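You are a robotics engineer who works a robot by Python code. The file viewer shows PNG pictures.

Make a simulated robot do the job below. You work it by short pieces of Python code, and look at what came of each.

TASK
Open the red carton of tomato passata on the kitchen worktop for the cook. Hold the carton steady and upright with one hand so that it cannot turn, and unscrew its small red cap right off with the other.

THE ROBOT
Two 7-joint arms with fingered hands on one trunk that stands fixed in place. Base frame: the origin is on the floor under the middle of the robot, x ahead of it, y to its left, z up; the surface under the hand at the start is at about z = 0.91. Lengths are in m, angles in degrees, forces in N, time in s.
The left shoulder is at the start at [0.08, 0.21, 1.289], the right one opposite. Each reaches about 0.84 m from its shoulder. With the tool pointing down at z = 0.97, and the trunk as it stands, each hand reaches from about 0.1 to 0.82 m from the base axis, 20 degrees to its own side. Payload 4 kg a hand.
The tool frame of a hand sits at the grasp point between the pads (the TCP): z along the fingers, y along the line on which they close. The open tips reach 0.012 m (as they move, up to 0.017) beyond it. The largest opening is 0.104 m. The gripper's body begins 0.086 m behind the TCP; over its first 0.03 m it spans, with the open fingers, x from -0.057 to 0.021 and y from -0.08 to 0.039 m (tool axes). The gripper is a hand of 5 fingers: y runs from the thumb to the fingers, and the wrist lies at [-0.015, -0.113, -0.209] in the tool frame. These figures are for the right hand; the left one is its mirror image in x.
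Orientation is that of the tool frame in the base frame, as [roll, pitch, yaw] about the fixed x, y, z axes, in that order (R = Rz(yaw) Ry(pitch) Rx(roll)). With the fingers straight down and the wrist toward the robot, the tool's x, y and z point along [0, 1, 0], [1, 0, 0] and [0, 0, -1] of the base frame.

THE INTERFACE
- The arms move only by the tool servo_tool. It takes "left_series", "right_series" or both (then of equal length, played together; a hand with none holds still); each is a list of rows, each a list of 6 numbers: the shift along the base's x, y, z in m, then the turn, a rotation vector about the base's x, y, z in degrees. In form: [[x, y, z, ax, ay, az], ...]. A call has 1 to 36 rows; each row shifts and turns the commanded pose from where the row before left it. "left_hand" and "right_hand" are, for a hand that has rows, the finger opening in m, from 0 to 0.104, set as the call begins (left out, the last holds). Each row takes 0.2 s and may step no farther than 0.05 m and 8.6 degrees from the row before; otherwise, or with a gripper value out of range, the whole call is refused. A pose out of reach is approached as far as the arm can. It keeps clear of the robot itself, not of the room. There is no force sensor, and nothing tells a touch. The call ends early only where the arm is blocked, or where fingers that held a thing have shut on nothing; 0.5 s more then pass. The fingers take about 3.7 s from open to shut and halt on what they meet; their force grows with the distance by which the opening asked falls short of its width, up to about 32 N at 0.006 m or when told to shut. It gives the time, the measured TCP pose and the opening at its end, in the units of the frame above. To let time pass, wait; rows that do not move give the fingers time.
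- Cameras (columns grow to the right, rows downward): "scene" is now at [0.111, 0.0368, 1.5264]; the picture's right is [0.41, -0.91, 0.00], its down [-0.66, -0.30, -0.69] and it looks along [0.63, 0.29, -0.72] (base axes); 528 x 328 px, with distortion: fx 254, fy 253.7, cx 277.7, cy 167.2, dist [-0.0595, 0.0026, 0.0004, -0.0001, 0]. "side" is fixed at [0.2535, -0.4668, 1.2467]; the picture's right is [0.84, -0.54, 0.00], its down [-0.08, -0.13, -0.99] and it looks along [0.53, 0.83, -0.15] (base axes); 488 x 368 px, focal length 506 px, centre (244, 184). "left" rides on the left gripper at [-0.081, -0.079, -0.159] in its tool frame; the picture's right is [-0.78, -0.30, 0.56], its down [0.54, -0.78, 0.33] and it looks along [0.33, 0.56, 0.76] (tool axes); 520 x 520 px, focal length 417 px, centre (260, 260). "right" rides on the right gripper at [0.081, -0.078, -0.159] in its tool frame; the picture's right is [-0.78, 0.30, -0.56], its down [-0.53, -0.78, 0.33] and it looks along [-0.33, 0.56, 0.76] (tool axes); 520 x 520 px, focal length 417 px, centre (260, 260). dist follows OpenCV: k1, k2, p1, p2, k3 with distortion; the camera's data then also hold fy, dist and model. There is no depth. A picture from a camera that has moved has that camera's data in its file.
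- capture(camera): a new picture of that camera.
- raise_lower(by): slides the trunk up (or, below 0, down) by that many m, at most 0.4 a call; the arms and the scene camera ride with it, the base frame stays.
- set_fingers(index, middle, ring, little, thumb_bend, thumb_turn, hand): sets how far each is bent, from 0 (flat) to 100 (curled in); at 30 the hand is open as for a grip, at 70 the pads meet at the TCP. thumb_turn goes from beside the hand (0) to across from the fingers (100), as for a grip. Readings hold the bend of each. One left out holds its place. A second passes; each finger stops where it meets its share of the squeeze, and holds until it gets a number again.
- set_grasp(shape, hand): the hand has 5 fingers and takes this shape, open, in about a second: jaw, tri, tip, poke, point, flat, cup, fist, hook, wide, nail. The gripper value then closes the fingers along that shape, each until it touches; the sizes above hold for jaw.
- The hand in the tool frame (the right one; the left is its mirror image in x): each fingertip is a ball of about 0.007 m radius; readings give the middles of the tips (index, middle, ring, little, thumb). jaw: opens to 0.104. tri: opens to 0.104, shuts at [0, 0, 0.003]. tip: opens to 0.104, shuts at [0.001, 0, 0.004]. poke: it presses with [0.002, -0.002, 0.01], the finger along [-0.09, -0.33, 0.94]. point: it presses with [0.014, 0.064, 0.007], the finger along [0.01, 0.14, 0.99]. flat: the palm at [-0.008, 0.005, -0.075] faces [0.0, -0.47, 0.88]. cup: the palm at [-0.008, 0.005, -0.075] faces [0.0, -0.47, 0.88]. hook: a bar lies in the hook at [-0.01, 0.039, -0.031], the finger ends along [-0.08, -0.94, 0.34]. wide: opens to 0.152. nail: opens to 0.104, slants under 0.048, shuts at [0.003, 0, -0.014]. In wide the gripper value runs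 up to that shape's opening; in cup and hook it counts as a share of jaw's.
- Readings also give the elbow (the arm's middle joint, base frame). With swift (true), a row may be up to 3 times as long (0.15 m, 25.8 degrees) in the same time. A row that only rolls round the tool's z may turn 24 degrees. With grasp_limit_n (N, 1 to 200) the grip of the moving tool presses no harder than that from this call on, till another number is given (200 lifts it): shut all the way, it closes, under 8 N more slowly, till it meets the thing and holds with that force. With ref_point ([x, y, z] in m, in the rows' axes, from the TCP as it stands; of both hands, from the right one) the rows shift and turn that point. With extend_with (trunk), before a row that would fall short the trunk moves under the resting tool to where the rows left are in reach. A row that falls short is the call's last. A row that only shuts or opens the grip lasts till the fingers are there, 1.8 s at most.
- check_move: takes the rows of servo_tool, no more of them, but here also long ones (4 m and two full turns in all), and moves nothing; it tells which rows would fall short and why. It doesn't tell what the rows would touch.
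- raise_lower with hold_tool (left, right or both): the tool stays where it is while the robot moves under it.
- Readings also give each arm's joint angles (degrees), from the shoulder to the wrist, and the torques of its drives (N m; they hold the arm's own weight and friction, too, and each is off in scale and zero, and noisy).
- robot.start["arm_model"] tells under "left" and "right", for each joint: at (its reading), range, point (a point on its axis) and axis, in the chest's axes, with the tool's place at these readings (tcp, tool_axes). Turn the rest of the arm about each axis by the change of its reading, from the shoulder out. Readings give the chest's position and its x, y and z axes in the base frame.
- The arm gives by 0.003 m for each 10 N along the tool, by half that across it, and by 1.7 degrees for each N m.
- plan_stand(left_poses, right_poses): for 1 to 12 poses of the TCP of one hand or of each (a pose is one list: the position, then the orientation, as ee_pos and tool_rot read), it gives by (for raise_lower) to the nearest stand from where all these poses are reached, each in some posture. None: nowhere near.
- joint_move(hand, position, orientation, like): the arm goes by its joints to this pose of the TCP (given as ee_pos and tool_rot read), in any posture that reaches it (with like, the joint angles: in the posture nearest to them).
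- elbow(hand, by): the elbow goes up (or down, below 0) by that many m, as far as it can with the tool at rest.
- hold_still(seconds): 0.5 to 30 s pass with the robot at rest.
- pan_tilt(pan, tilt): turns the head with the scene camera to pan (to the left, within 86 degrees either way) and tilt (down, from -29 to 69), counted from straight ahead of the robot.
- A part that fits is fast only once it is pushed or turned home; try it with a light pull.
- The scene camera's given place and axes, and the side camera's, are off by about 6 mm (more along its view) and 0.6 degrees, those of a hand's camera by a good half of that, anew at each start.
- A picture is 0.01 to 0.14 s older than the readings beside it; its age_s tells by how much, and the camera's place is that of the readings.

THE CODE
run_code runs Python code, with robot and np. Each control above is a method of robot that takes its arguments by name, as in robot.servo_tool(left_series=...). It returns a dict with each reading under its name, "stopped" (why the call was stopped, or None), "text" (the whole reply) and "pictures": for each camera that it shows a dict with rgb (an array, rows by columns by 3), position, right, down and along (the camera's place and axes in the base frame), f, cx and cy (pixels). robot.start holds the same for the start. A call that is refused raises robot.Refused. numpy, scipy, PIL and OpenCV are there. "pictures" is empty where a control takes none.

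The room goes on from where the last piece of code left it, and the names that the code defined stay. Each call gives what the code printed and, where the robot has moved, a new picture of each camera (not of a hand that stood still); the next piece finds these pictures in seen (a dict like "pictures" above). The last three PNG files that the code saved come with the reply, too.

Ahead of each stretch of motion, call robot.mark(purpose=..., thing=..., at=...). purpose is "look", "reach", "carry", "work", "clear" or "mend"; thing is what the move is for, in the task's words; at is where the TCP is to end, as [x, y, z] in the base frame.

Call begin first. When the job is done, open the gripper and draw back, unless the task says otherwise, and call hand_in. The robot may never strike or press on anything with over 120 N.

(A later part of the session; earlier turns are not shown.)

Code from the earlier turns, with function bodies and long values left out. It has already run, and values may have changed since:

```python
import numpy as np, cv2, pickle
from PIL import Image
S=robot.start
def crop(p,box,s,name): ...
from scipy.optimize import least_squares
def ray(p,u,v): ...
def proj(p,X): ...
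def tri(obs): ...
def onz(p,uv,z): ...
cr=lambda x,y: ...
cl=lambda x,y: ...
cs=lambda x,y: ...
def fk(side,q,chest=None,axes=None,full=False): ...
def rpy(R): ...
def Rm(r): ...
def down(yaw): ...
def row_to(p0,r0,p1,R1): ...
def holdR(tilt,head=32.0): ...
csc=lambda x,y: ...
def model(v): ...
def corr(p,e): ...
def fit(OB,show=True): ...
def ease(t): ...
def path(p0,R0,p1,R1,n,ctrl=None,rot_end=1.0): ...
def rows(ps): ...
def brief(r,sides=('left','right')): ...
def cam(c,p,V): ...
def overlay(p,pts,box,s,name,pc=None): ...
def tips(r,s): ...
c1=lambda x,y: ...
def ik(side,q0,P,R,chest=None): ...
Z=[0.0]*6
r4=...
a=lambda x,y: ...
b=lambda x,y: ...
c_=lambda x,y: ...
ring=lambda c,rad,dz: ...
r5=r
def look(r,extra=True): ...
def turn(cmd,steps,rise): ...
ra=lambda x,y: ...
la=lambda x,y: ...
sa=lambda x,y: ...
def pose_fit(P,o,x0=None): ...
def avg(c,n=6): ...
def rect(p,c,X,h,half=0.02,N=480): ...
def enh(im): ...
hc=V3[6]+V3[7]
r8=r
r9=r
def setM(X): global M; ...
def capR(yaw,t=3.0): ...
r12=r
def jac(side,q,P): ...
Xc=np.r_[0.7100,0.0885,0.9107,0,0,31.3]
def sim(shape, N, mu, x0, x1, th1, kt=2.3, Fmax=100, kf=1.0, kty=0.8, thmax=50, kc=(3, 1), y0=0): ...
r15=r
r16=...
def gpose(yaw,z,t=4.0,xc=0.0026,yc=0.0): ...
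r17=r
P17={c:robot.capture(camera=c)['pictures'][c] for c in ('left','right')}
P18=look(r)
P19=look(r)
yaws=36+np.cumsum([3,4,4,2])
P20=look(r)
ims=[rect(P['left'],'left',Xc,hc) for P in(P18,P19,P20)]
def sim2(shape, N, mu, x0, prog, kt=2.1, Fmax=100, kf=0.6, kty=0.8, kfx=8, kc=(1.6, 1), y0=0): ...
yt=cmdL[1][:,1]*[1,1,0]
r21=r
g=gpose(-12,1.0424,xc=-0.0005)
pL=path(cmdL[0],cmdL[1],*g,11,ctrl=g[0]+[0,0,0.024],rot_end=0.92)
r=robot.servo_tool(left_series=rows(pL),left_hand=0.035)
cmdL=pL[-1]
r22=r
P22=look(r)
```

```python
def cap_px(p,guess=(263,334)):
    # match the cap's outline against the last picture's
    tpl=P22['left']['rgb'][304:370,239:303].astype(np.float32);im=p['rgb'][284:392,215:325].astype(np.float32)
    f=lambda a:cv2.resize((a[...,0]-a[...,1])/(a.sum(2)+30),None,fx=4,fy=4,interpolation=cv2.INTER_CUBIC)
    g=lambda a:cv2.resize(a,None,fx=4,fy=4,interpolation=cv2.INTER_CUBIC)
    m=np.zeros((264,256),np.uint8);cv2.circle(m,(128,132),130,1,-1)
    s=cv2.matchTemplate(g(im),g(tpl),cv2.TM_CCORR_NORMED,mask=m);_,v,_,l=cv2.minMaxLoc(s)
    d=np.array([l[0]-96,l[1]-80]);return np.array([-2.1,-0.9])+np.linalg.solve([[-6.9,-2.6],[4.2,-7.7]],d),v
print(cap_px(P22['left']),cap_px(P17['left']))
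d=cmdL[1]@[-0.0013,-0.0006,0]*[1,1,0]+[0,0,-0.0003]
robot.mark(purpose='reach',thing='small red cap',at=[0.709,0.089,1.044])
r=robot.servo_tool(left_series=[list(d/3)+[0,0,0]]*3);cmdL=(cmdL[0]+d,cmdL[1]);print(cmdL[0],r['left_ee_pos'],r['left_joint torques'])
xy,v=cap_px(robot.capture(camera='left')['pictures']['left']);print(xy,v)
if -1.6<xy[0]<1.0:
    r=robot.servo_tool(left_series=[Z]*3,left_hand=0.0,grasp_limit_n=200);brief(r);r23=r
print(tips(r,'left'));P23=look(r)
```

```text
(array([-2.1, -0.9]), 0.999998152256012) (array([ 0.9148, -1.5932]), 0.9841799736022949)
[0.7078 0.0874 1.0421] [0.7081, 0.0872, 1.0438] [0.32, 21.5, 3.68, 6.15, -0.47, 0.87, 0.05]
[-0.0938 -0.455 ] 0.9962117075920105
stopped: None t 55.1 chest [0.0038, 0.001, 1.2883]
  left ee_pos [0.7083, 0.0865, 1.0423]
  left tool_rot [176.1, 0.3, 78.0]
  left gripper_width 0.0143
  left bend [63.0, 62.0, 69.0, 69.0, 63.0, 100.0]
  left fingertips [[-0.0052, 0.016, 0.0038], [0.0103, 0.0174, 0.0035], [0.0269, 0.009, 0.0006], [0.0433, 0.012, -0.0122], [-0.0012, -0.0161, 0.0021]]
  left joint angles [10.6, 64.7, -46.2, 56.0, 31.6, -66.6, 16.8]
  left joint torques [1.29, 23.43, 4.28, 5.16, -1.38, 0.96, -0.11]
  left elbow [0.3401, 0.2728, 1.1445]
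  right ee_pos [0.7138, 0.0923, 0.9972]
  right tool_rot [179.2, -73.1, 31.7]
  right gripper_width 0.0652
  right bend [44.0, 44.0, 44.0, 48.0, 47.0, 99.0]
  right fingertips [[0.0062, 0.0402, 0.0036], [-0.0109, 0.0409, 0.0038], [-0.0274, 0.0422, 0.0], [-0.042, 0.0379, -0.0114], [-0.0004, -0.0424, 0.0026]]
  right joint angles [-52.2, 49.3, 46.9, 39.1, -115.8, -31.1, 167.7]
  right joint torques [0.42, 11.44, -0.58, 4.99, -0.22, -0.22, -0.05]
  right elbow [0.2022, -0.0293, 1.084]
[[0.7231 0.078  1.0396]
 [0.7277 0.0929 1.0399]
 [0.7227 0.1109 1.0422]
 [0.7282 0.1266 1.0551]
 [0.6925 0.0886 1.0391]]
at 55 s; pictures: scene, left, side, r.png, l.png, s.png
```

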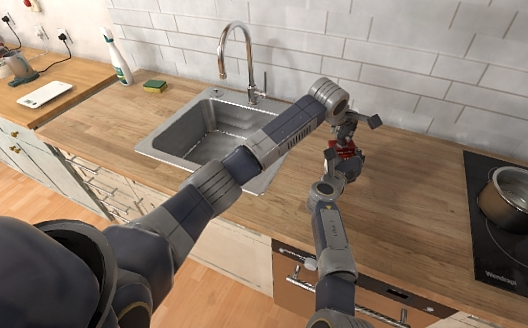

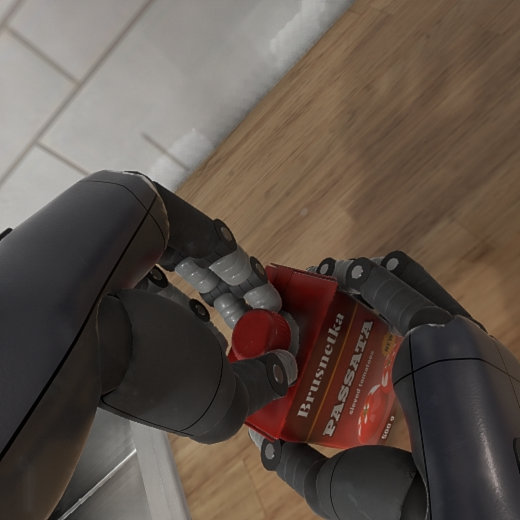

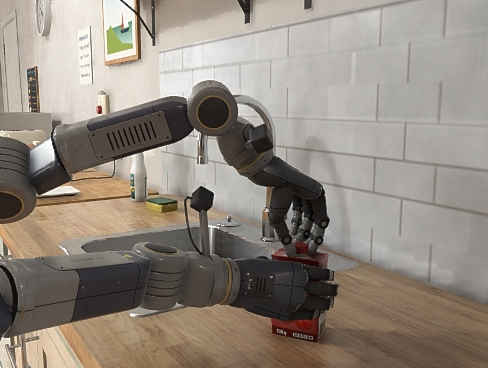

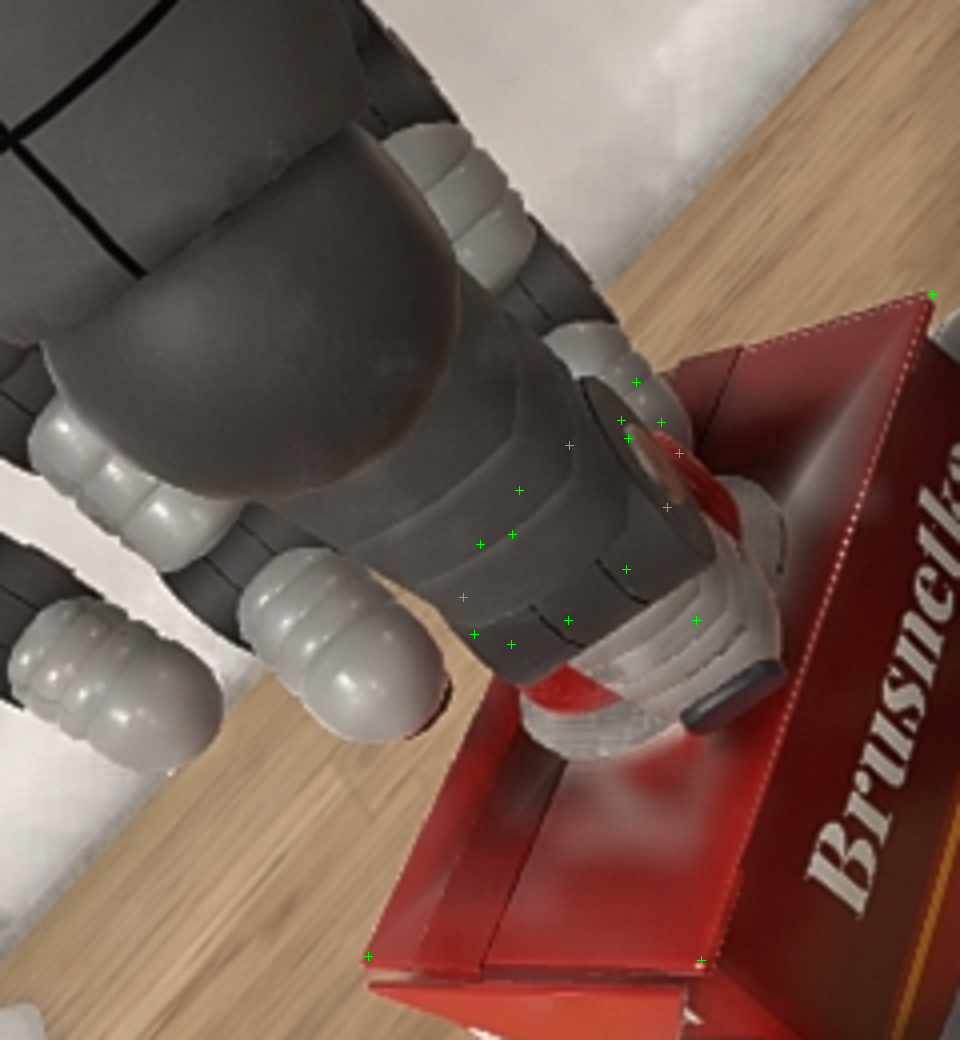

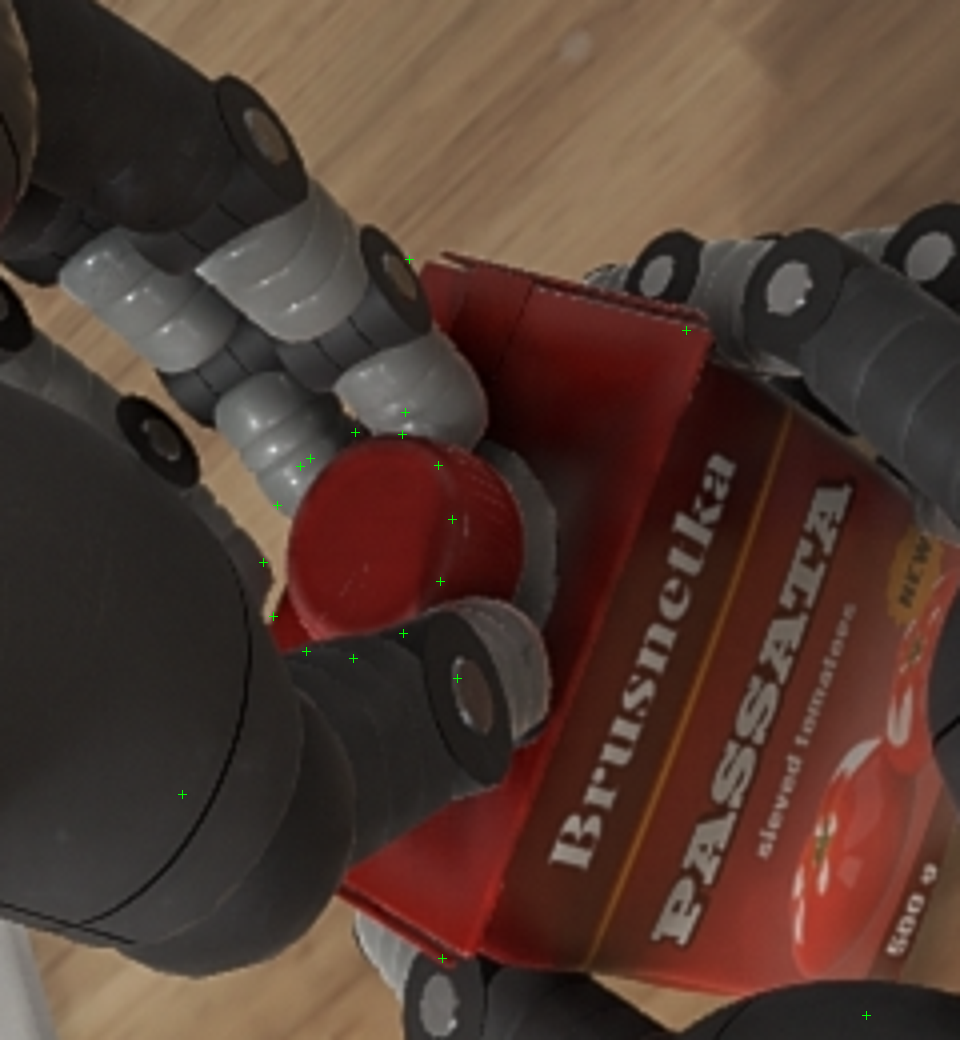

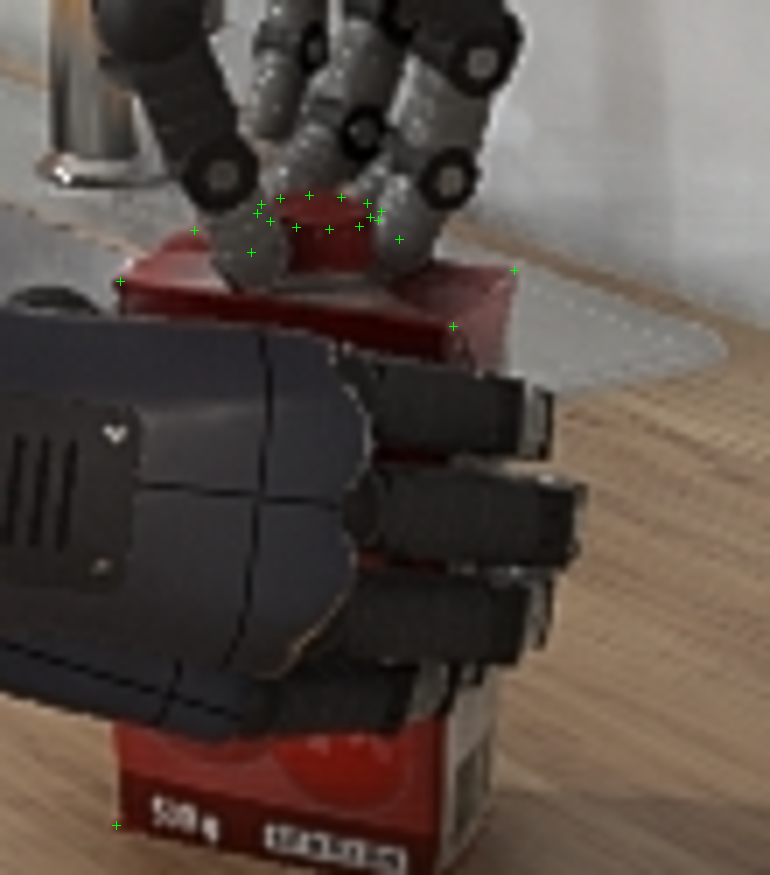

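```python
AX=(cmdL[0]+cmdL[1]@[0.0003,0,0.0035])*[1,1,0];zc=cmdL[0][2]
pL=[cmdL,cmdL]+[gpose(-12+8*s,zc,xc=0.0003-0.0028*s) for s in(0.2,0.5,0.8,1.0)]
robot.mark(purpose='work',thing='small red cap',at=[float(x) for x in pL[-1][0]])
r=robot.servo_tool(left_series=rows(pL),left_hand=0.0,grasp_limit_n=8);cmdL=pL[-1];print(cmdL[0]);brief(r,['left']);r24=r
P24=look(r);print(cap_px(P24['left']),cap_px(P23['left']))
```

```text
[0.708  0.0901 1.0421]
stopped: None t 56.5 chest [0.0039, 0.0009, 1.2883]
  left ee_pos [0.7097, 0.0892, 1.0448]
  left tool_rot [175.7, 0.4, 85.6]
  left gripper_width 0.0167
  left bend [63.0, 62.0, 69.0, 69.0, 62.0, 100.0]
  left fingertips [[-0.0075, 0.0152, 0.0051], [0.0103, 0.0174, 0.0035], [0.0269, 0.009, 0.0006], [0.0433, 0.012, -0.0122], [0.0009, -0.0191, 0.0029]]
  left joint angles [9.3, 64.6, -46.6, 56.7, 25.6, -68.9, 26.5]
  left joint torques [1.92, 22.67, 3.76, 4.63, -1.96, 0.36, -0.19]
  left elbow [0.3406, 0.2668, 1.1481]
(array([ 1.5956, -1.092 ]), 0.9596392512321472) (array([2.754 , 0.4489]), 0.9359461069107056)
at 57 s; pictures: scene, left, side, r.png, l.png, s.png
```

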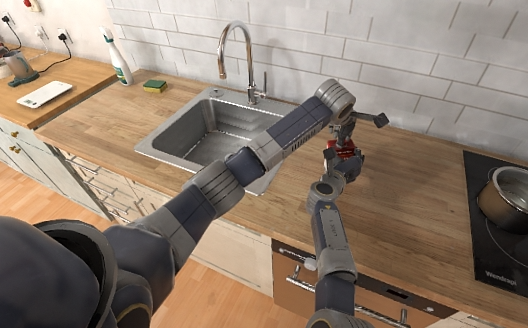

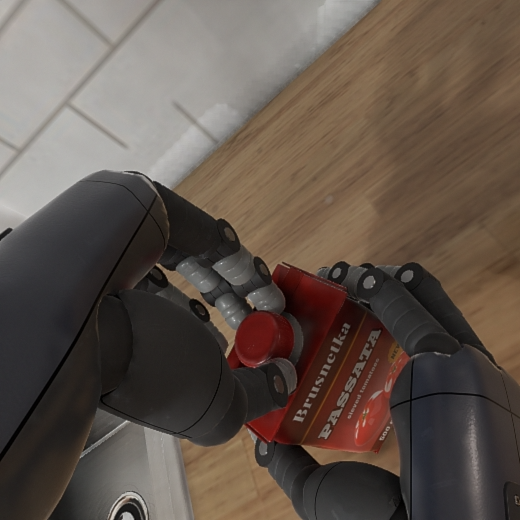

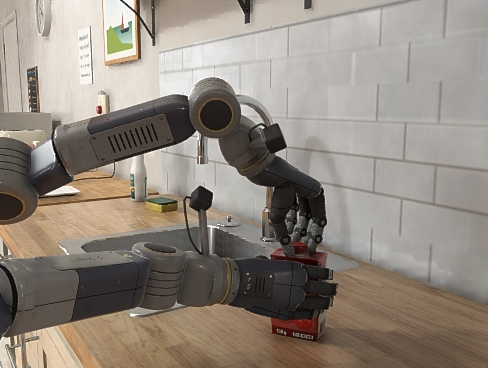

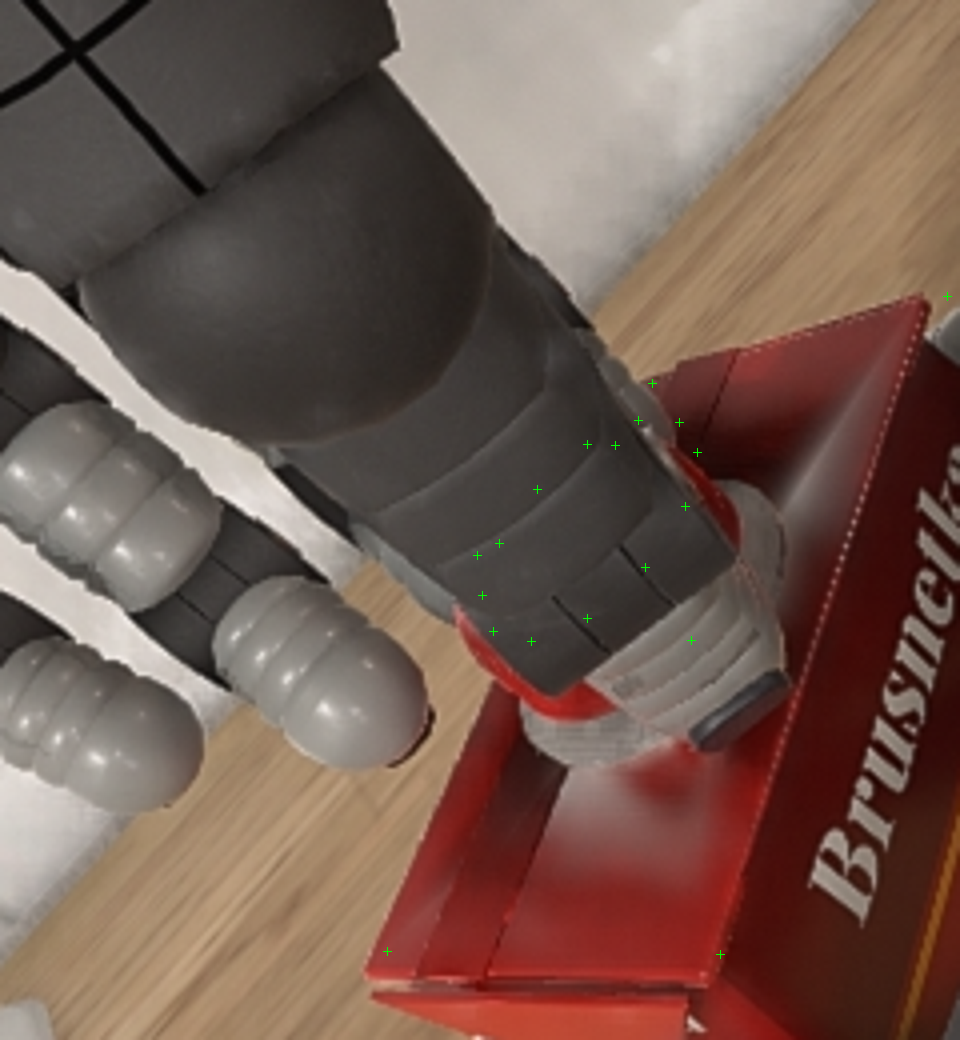

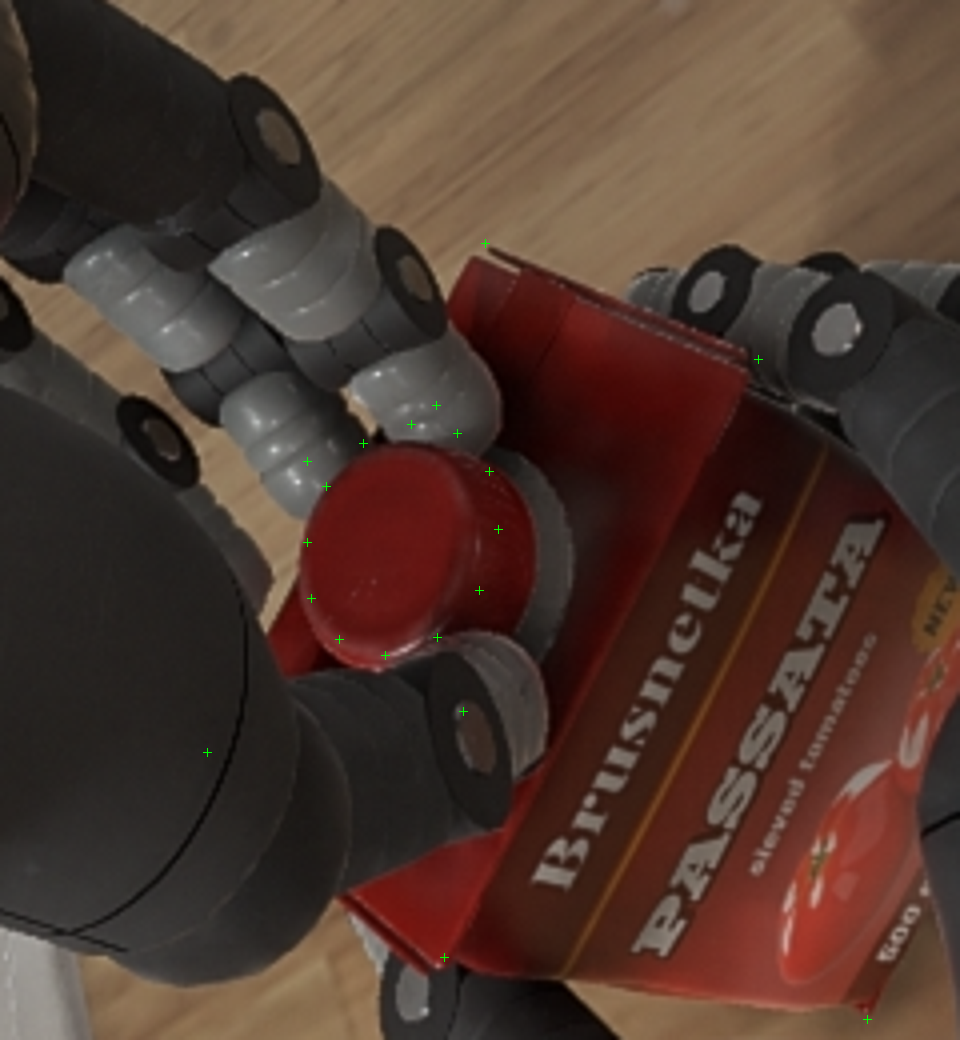

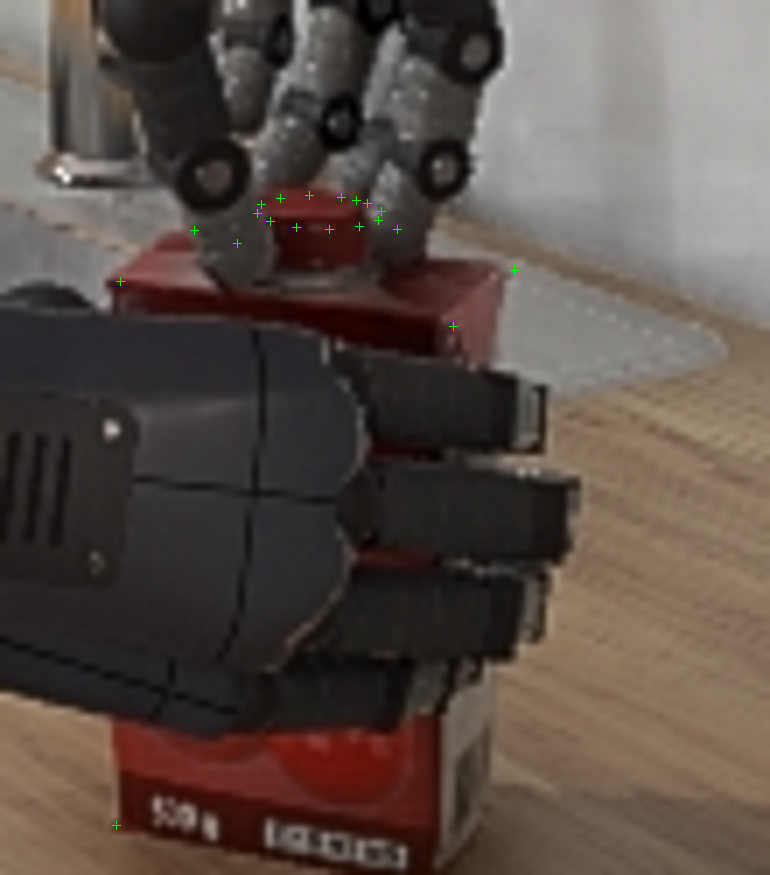

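```python
robot.mark(purpose='mend',thing='small red cap',at=[float(x) for x in cmdL[0]])
r=robot.servo_tool(left_series=[Z],left_hand=0.029);print(r['left_ee_pos'],r['left_joint torques'],r['left_fingertips']);r25=r
P25={c:robot.capture(camera=c)['pictures'][c] for c in ('left','right','side')}
xy,v=cap_px(P25['left']);print(xy,v)
if -4.5<xy[0]<-1.5:
    r=robot.servo_tool(left_series=[Z]*2,left_hand=0.0,grasp_limit_n=200);brief(r);r26=r
print(tips(r,'left'));P26=look(r);print(cap_px(P26['left']))
```

```text
[0.7085, 0.0907, 1.0448] [0.53, 22.24, 3.42, 5.55, -0.52, 0.77, 0.02] [[-0.0058, 0.0217, 0.0046], [0.0108, 0.0221, 0.0045], [0.0262, 0.0225, -0.0003], [0.0427, 0.0241, -0.0121], [-0.0003, -0.0224, 0.0034]]
[-3.2647 -0.8859] 0.9903464913368225
stopped: None t 59.5 chest [0.0037, 0.0014, 1.2883]
  left ee_pos [0.708, 0.0909, 1.0444]
  left tool_rot [176.0, 0.1, 85.8]
  left gripper_width 0.0188
  left bend [61.0, 65.0, 66.0, 66.0, 62.0, 100.0]
  left fingertips [[-0.0058, 0.0202, 0.0035], [0.0108, 0.0145, 0.0026], [0.0275, 0.0128, 0.0], [0.0428, 0.0139, -0.0118], [0.0012, -0.0162, 0.0021]]
  left joint angles [9.5, 64.6, -46.7, 56.7, 25.5, -69.1, 26.5]
  left joint torques [0.04, 23.63, 3.78, 6.41, -0.69, 1.28, 0.12]
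  left elbow [0.3388, 0.2666, 1.1473]
  right ee_pos [0.7157, 0.0912, 0.9971]
  right tool_rot [179.6, -73.1, 31.1]
  right gripper_width 0.0649
  right bend [44.0, 44.0, 44.0, 48.0, 47.0, 99.0]
  right fingertips [[0.0058, 0.0405, 0.0033], [-0.0107, 0.0416, 0.0041], [-0.0274, 0.0422, 0.0], [-0.0424, 0.0377, -0.0119], [-0.0004, -0.0424, 0.0026]]
  right joint angles [-52.2, 49.3, 46.9, 39.1, -115.8, -31.2, 167.8]
  right joint torques [-0.42, 12.08, -1.44, 4.14, -0.33, 0.13, -0.02]
  right elbow [0.2008, -0.0267, 1.0826]
[[0.7279 0.0836 1.0423]
 [0.7234 0.1006 1.0428]
 [0.7227 0.1174 1.0452]
 [0.7241 0.1327 1.0571]
 [0.6921 0.0933 1.0412]]
(array([-3.794 ,  0.9033]), 0.9532938599586487)
at 59 s; pictures: scene, side, r.png, l.png, s.png
```

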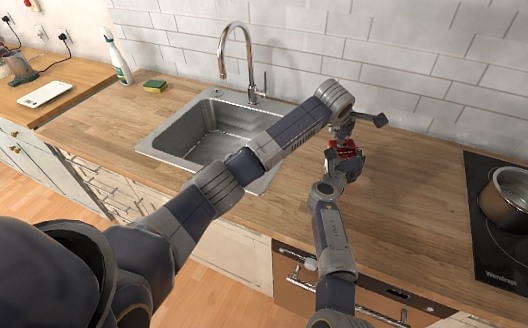

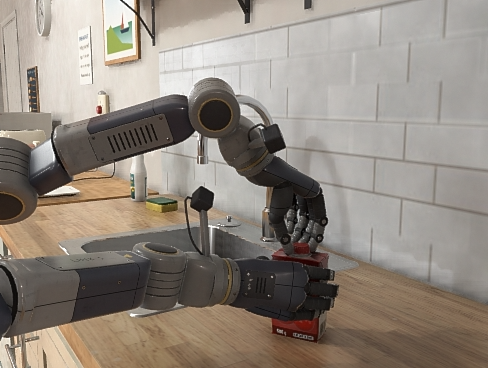

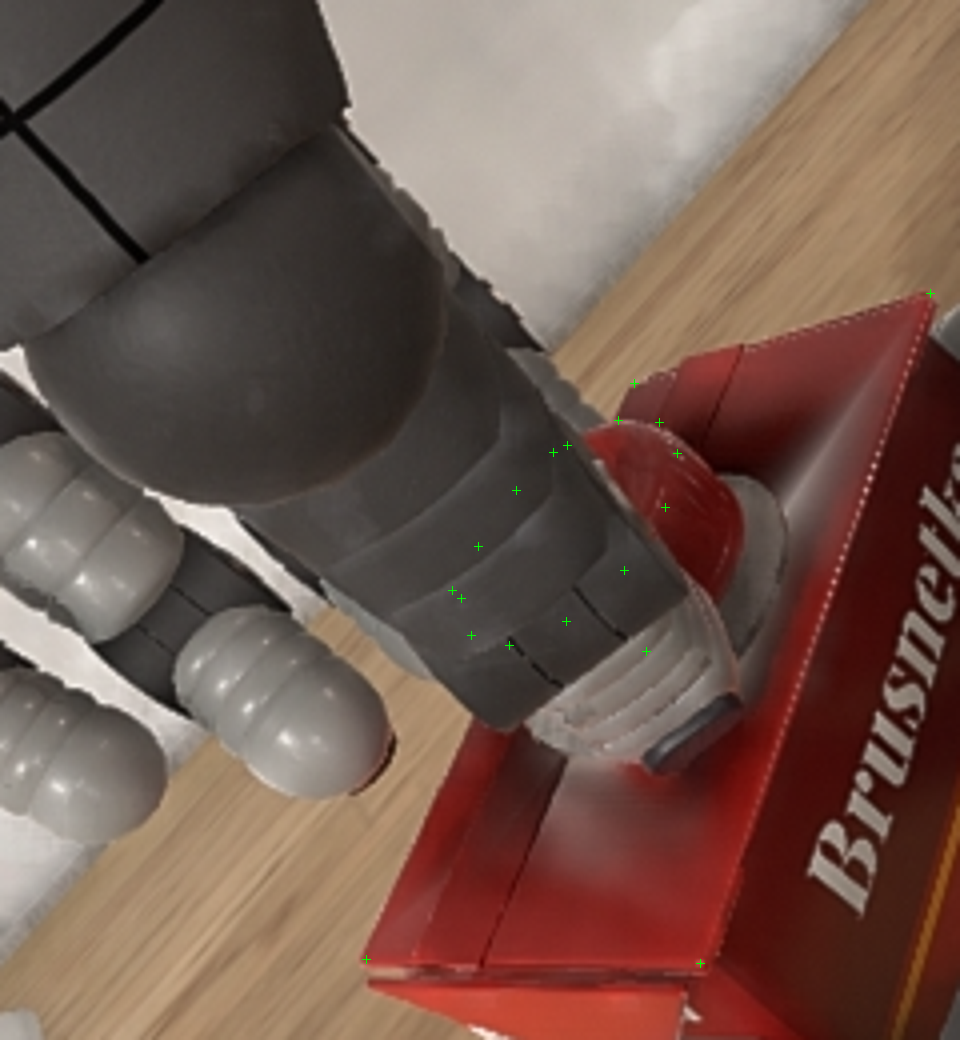

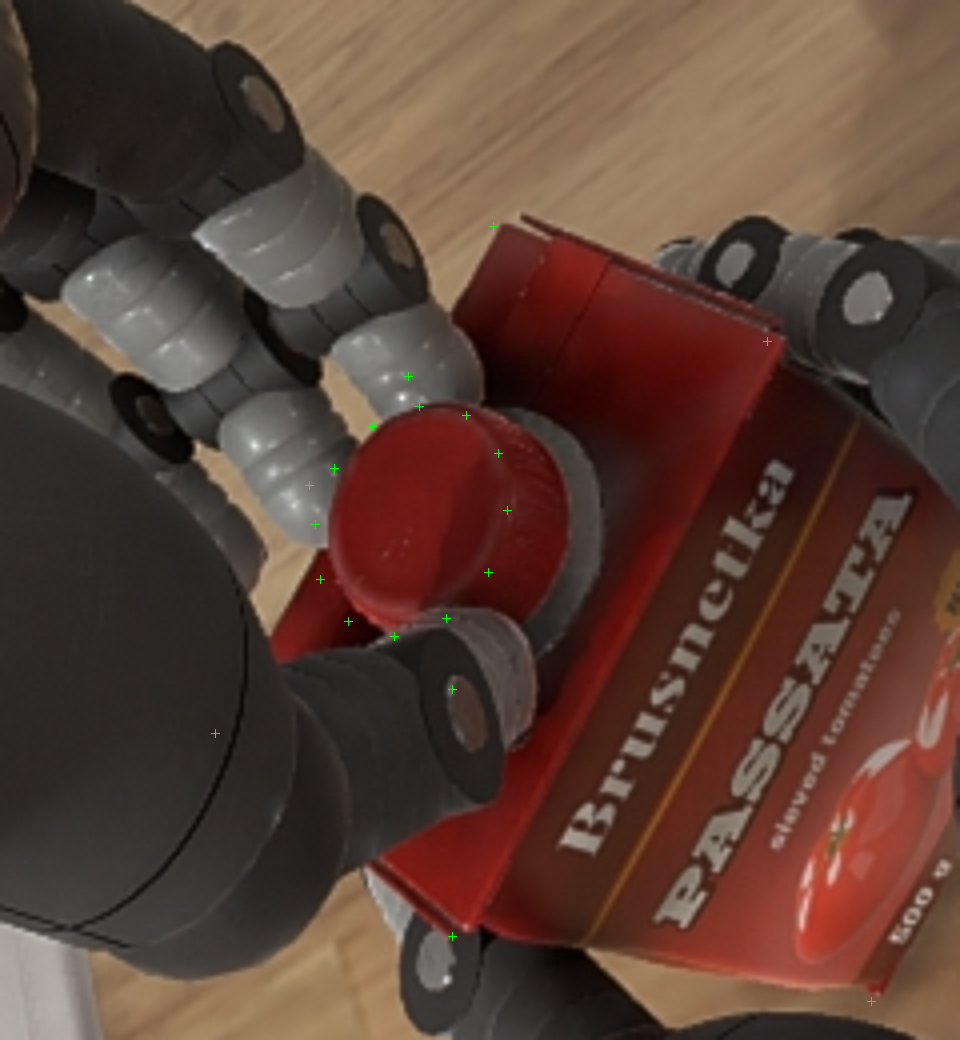

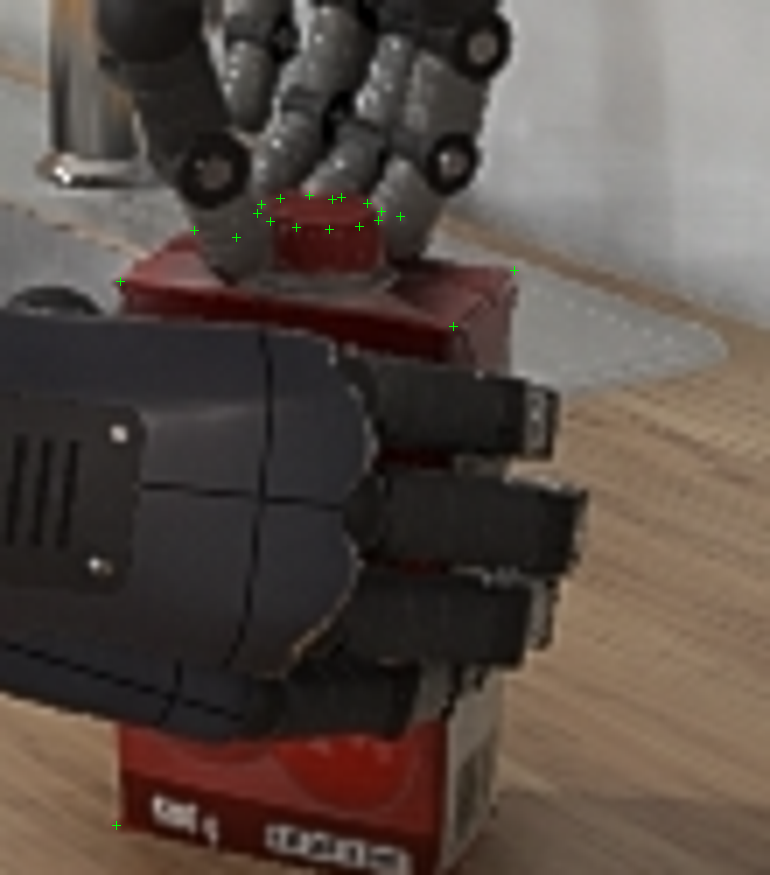

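```python
# gravity model of the left wrist from unloaded readings
def wristG(rr):
    P,R,pts=fk('left',rr['left_joint angles'],full=True);J=jac('left',rr['left_joint angles'],P)
    A=np.zeros((3,7))
    for k,j in enumerate((4,5,6)):
        A[k,0]=J[j,2];A[k,1:4]=[np.cross(J[j,3:],R[:,i])[2] for i in range(3)];A[k,4+k]=1
    return A,J,R
U=[S,r4,r5,r8,r9,r12,r15,r16,r17,r21,r22,r25]
A=np.vstack([wristG(u)[0] for u in U]);b=np.concatenate([u['left_joint torques'][4:] for u in U])
gp=np.linalg.lstsq(A,b,rcond=1e-4)[0];print('gravity residual',(A@gp-b).reshape(-1,3).std(0))
def wrench(rr):
    A,J,R=wristG(rr);t=np.array(rr['left_joint torques']);res=t[4:]-A@gp
    B=np.c_[J[:,:3]@R[:,0],J[:,:3]@R[:,1],J[:,2],J[:,5]]
    Bm=np.vstack([B[4:]/np.array([[.12],[.1],[.035]]),B[0]/0.5,[0,0,1/3,0]]);y=np.r_[res/[.12,.1,.035],(t[0]-0.3)/0.5,0]
    return np.linalg.lstsq(Bm,y,rcond=None)[0].round(2)
for n in('r6','r13','r14','r18','r19','r20','r23','r24','r26'): print(n,wrench(globals()[n]))
pL=[cmdL]+[gpose(-4+25*s,zc-0.001*s,xc=-0.0025+0.0035*s) for s in np.cumsum([3,5,5,5,5,2])/25]
robot.mark(purpose='work',thing='small red cap',at=[float(x) for x in pL[-1][0]])
r=robot.servo_tool(left_series=rows(pL));cmdL=pL[-1];print(cmdL[0]);brief(r);r27=r
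print(tips(r,'left'));P27=look(r);print(cap_px(P27['left']),'Fx Fy Fz torque',wrench(r))
def marks(*Ps):
    ims=[rect(P['left'],'left',Xc,hc) for P in Ps]
    Image.fromarray(np.vstack([np.hstack(ims),np.hstack([enh(i) for i in ims])])).save('m.png')
marks(P25,P26,P27)
```

```text
gravity residual [0.0767 0.0647 0.0364]
r6 [-0.63  0.45  3.72 -0.09]
r13 [0.06 0.42 1.3  0.17]
r14 [ 2.58 -4.68 -1.53 -0.07]
r18 [ 3.13  1.02  2.3  -0.05]
r19 [4.97 1.44 4.9  0.22]
r20 [ 2.85 -6.33 -6.34  0.05]
r23 [ 3.39  2.8  -2.14 -0.02]
r24 [ 5.34  0.66 -0.22 -0.02]
r26 [-0.43  2.11 -0.01  0.08]
[0.7082 0.0866 1.0411]
stopped: None t 61.2 chest [0.0033, 0.0025, 1.2891]
  left ee_pos [0.7088, 0.0892, 1.0435]
  left tool_rot [175.5, -0.1, 110.5]
  left gripper_width 0.0139
  left bend [61.0, 67.0, 68.0, 68.0, 63.0, 100.0]
  left fingertips [[-0.0071, 0.0184, 0.0035], [0.0107, 0.0117, 0.0026], [0.0265, 0.0106, 0.0002], [0.0428, 0.0116, -0.0123], [0.0052, -0.0142, 0.001]]
  left joint angles [1.4, 66.9, -47.2, 51.2, 10.4, -79.4, 54.1]
  left joint torques [-1.56, 22.13, 2.9, 7.43, 0.15, 1.53, 0.42]
  left elbow [0.3486, 0.2335, 1.1587]
  right ee_pos [0.7155, 0.0904, 0.9979]
  right tool_rot [-179.7, -73.2, 30.8]
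  right gripper_width 0.0654
  right bend [44.0, 43.0, 44.0, 48.0, 47.0, 99.0]
  right fingertips [[0.0058, 0.0405, 0.0033], [-0.0111, 0.0425, 0.0054], [-0.0274, 0.0422, 0.0], [-0.0424, 0.0377, -0.0119], [0.001, -0.041, 0.0028]]
  right joint angles [-52.2, 49.0, 47.2, 39.7, -115.4, -30.5, 167.5]
  right joint torques [-2.62, 12.55, -2.27, 3.45, -0.47, 0.75, -0.26]
  right elbow [0.2033, -0.0311, 1.0818]
[[0.7287 0.0891 1.0414]
 [0.7162 0.1034 1.0418]
 [0.7094 0.1177 1.0442]
 [0.7037 0.133  1.0567]
 [0.6938 0.0891 1.0414]]
(array([-4.4747,  0.4021]), 0.9566066265106201) Fx Fy Fz torque [-6.75  2.04 -5.3   0.24]
at 61 s; pictures: scene, left, side, l.png, s.png, m.png
```

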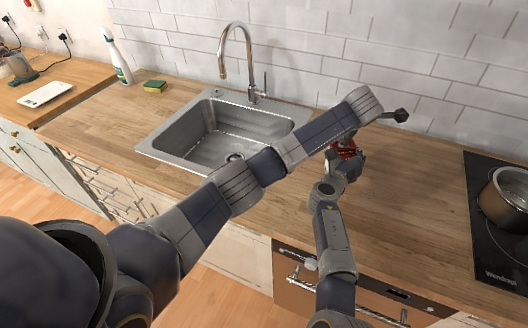

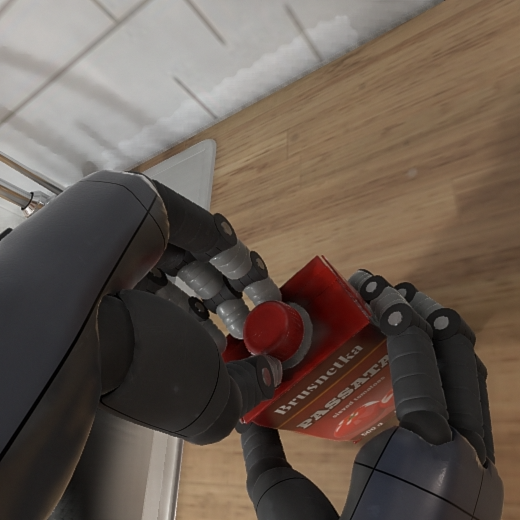

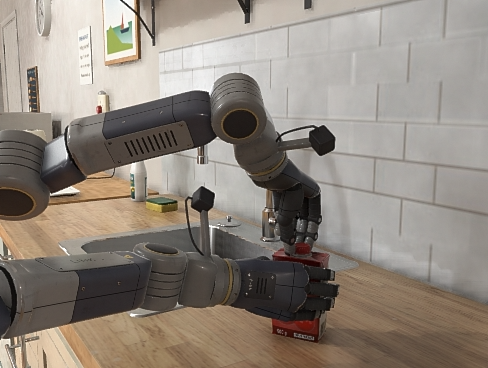

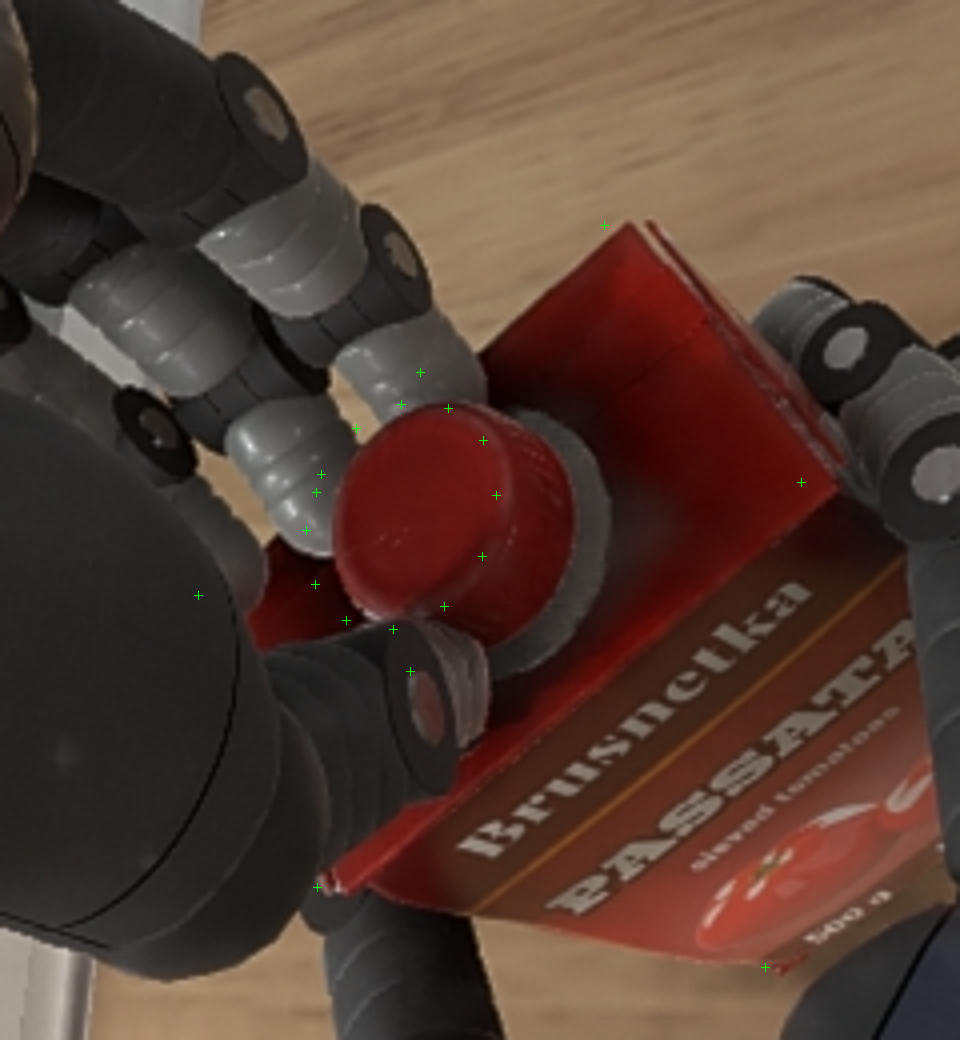

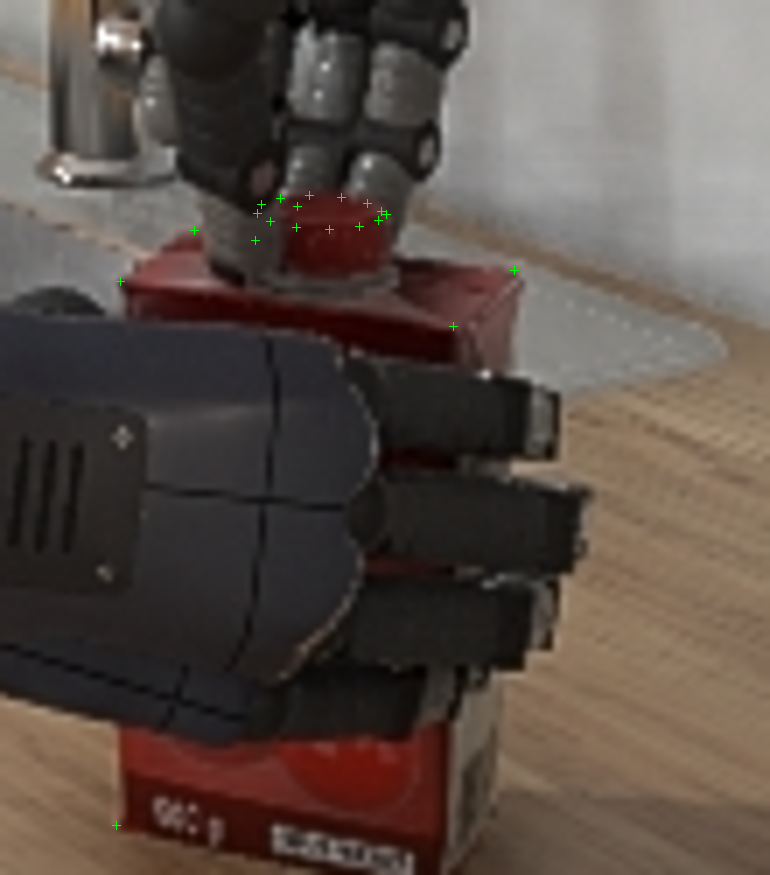

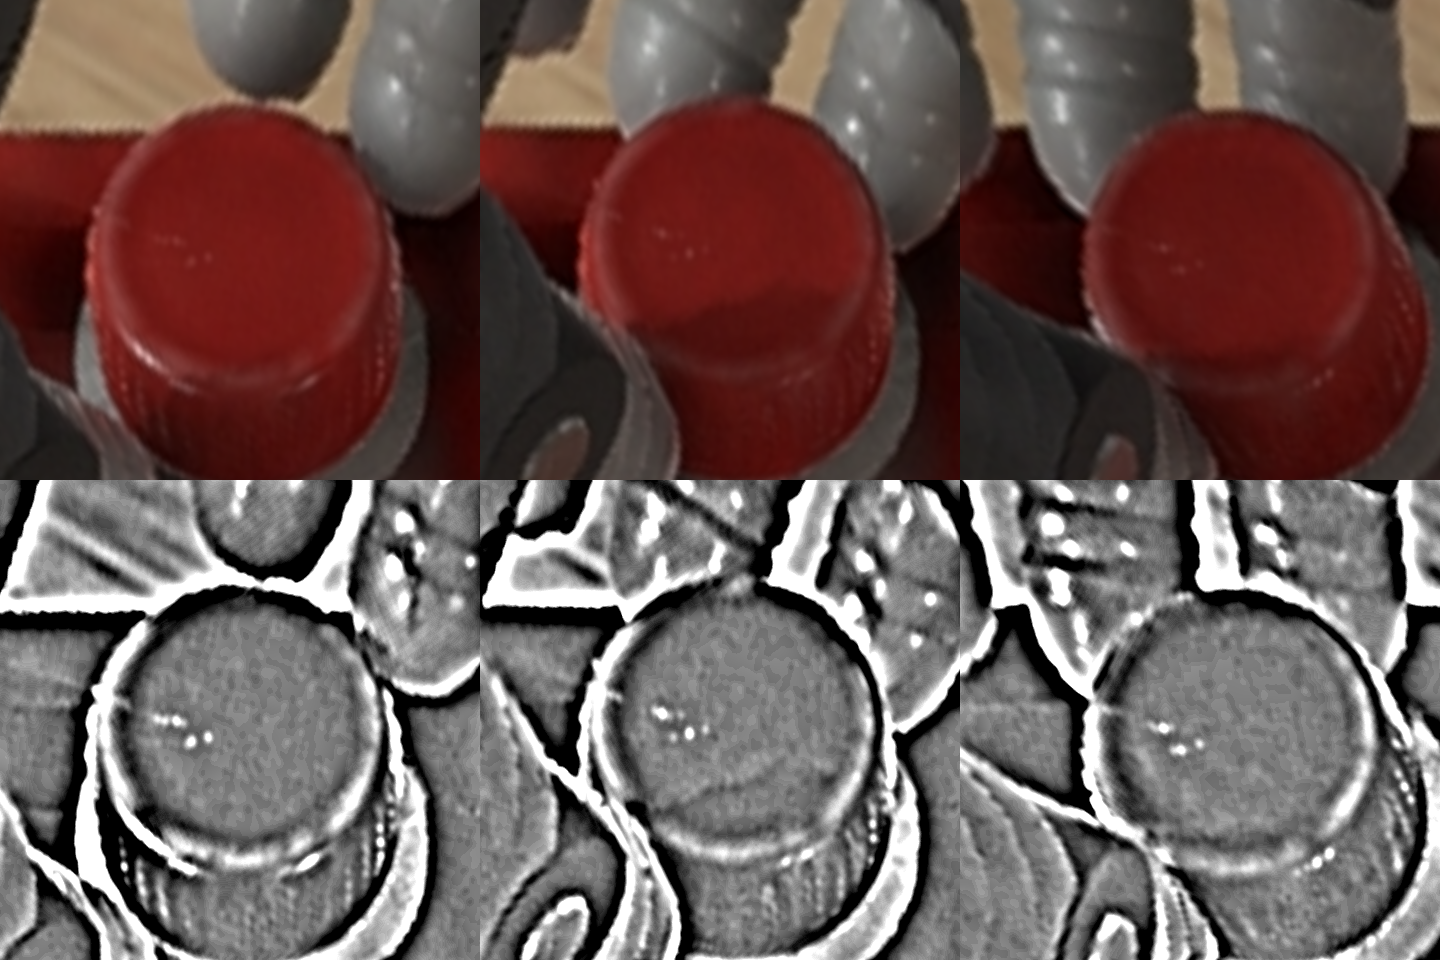

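```python
def geom(rr):
    t=np.array(rr['left_fingertips'])[[0,1,4],:2]*1000
    s=least_squares(lambda v:np.linalg.norm(t-v[:2],axis=1)-v[2]-[0,0,0.3],[0,0,18]).x
    return dict(xc=round(s[0],1),yc=round(s[1],1),R=round(s[2],1),phiB=round(np.degrees(np.arctan2(s[0]-t[0,0],t[0,1]-s[1]))),phiT=round(np.degrees(np.arctan2(t[2,0]-s[0],s[1]-t[2,1]))))
for n in('r6','r13','r18','r19','r23','r24','r26','r27'): print(n,geom(globals()[n]))
pL=[cmdL,cmdL]+[gpose(21-27*s,zc-0.001+0.0007*s,xc=0.001-0.0018*s,yc=0.0004*s) for s in ease(np.arange(1,7)/6)]
robot.mark(purpose='mend',thing='small red cap',at=[float(x) for x in pL[-1][0]])
r=robot.servo_tool(left_series=rows(pL),left_hand=0.031);cmdL=pL[-1];print(cmdL[0],r['left_ee_pos']);r28=r
xy,v=cap_px(robot.capture(camera='left')['pictures']['left']);print(xy,v)
if -2.4<xy[0]<-0.7:
    r=robot.servo_tool(left_series=[Z]*2,left_hand=0.0,grasp_limit_n=200);brief(r,['left']);r29=r;print(geom(r),wrench(r))
print(tips(r,'left'));P29=look(r);print(cap_px(P29['left']))
```

```text
r6 {'xc': np.float64(-0.9), 'yc': np.float64(1.2), 'R': np.float64(18.0), 'phiB': 31, 'phiT': 7}
r13 {'xc': np.float64(-1.7), 'yc': np.float64(-0.6), 'R': np.float64(18.2), 'phiB': 25, 'phiT': 22}
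r18 {'xc': np.float64(5.6), 'yc': np.float64(1.2), 'R': np.float64(17.6), 'phiB': 39, 'phiT': -22}
r19 {'xc': np.float64(8.5), 'yc': np.float64(3.2), 'R': np.float64(17.4), 'phiB': 61, 'phiT': -7}
r23 {'xc': np.float64(4.0), 'yc': np.float64(1.0), 'R': np.float64(17.6), 'phiB': 31, 'phiT': -17}
r24 {'xc': np.float64(3.4), 'yc': np.float64(-0.1), 'R': np.float64(18.8), 'phiB': 35, 'phiT': -8}
r26 {'xc': np.float64(-2.7), 'yc': np.float64(2.1), 'R': np.float64(18.4), 'phiB': 10, 'phiT': 12}
r27 {'xc': np.float64(-3.4), 'yc': np.float64(1.4), 'R': np.float64(17.5), 'phiB': 12, 'phiT': 29}
[0.7076 0.0885 1.0418] [0.7091, 0.0891, 1.0458]
[-2.4247 -0.0382] 0.9898694157600403
[[0.7298 0.0811 1.0436]
 [0.7337 0.0971 1.0432]
 [0.7338 0.1136 1.0472]
 [0.7381 0.1296 1.0597]
 [0.6852 0.092  1.0408]]
(array([-2.4247, -0.0382]), 0.9899032711982727)
at 64 s; pictures: scene, left, side, r.png, l.png, s.png
```

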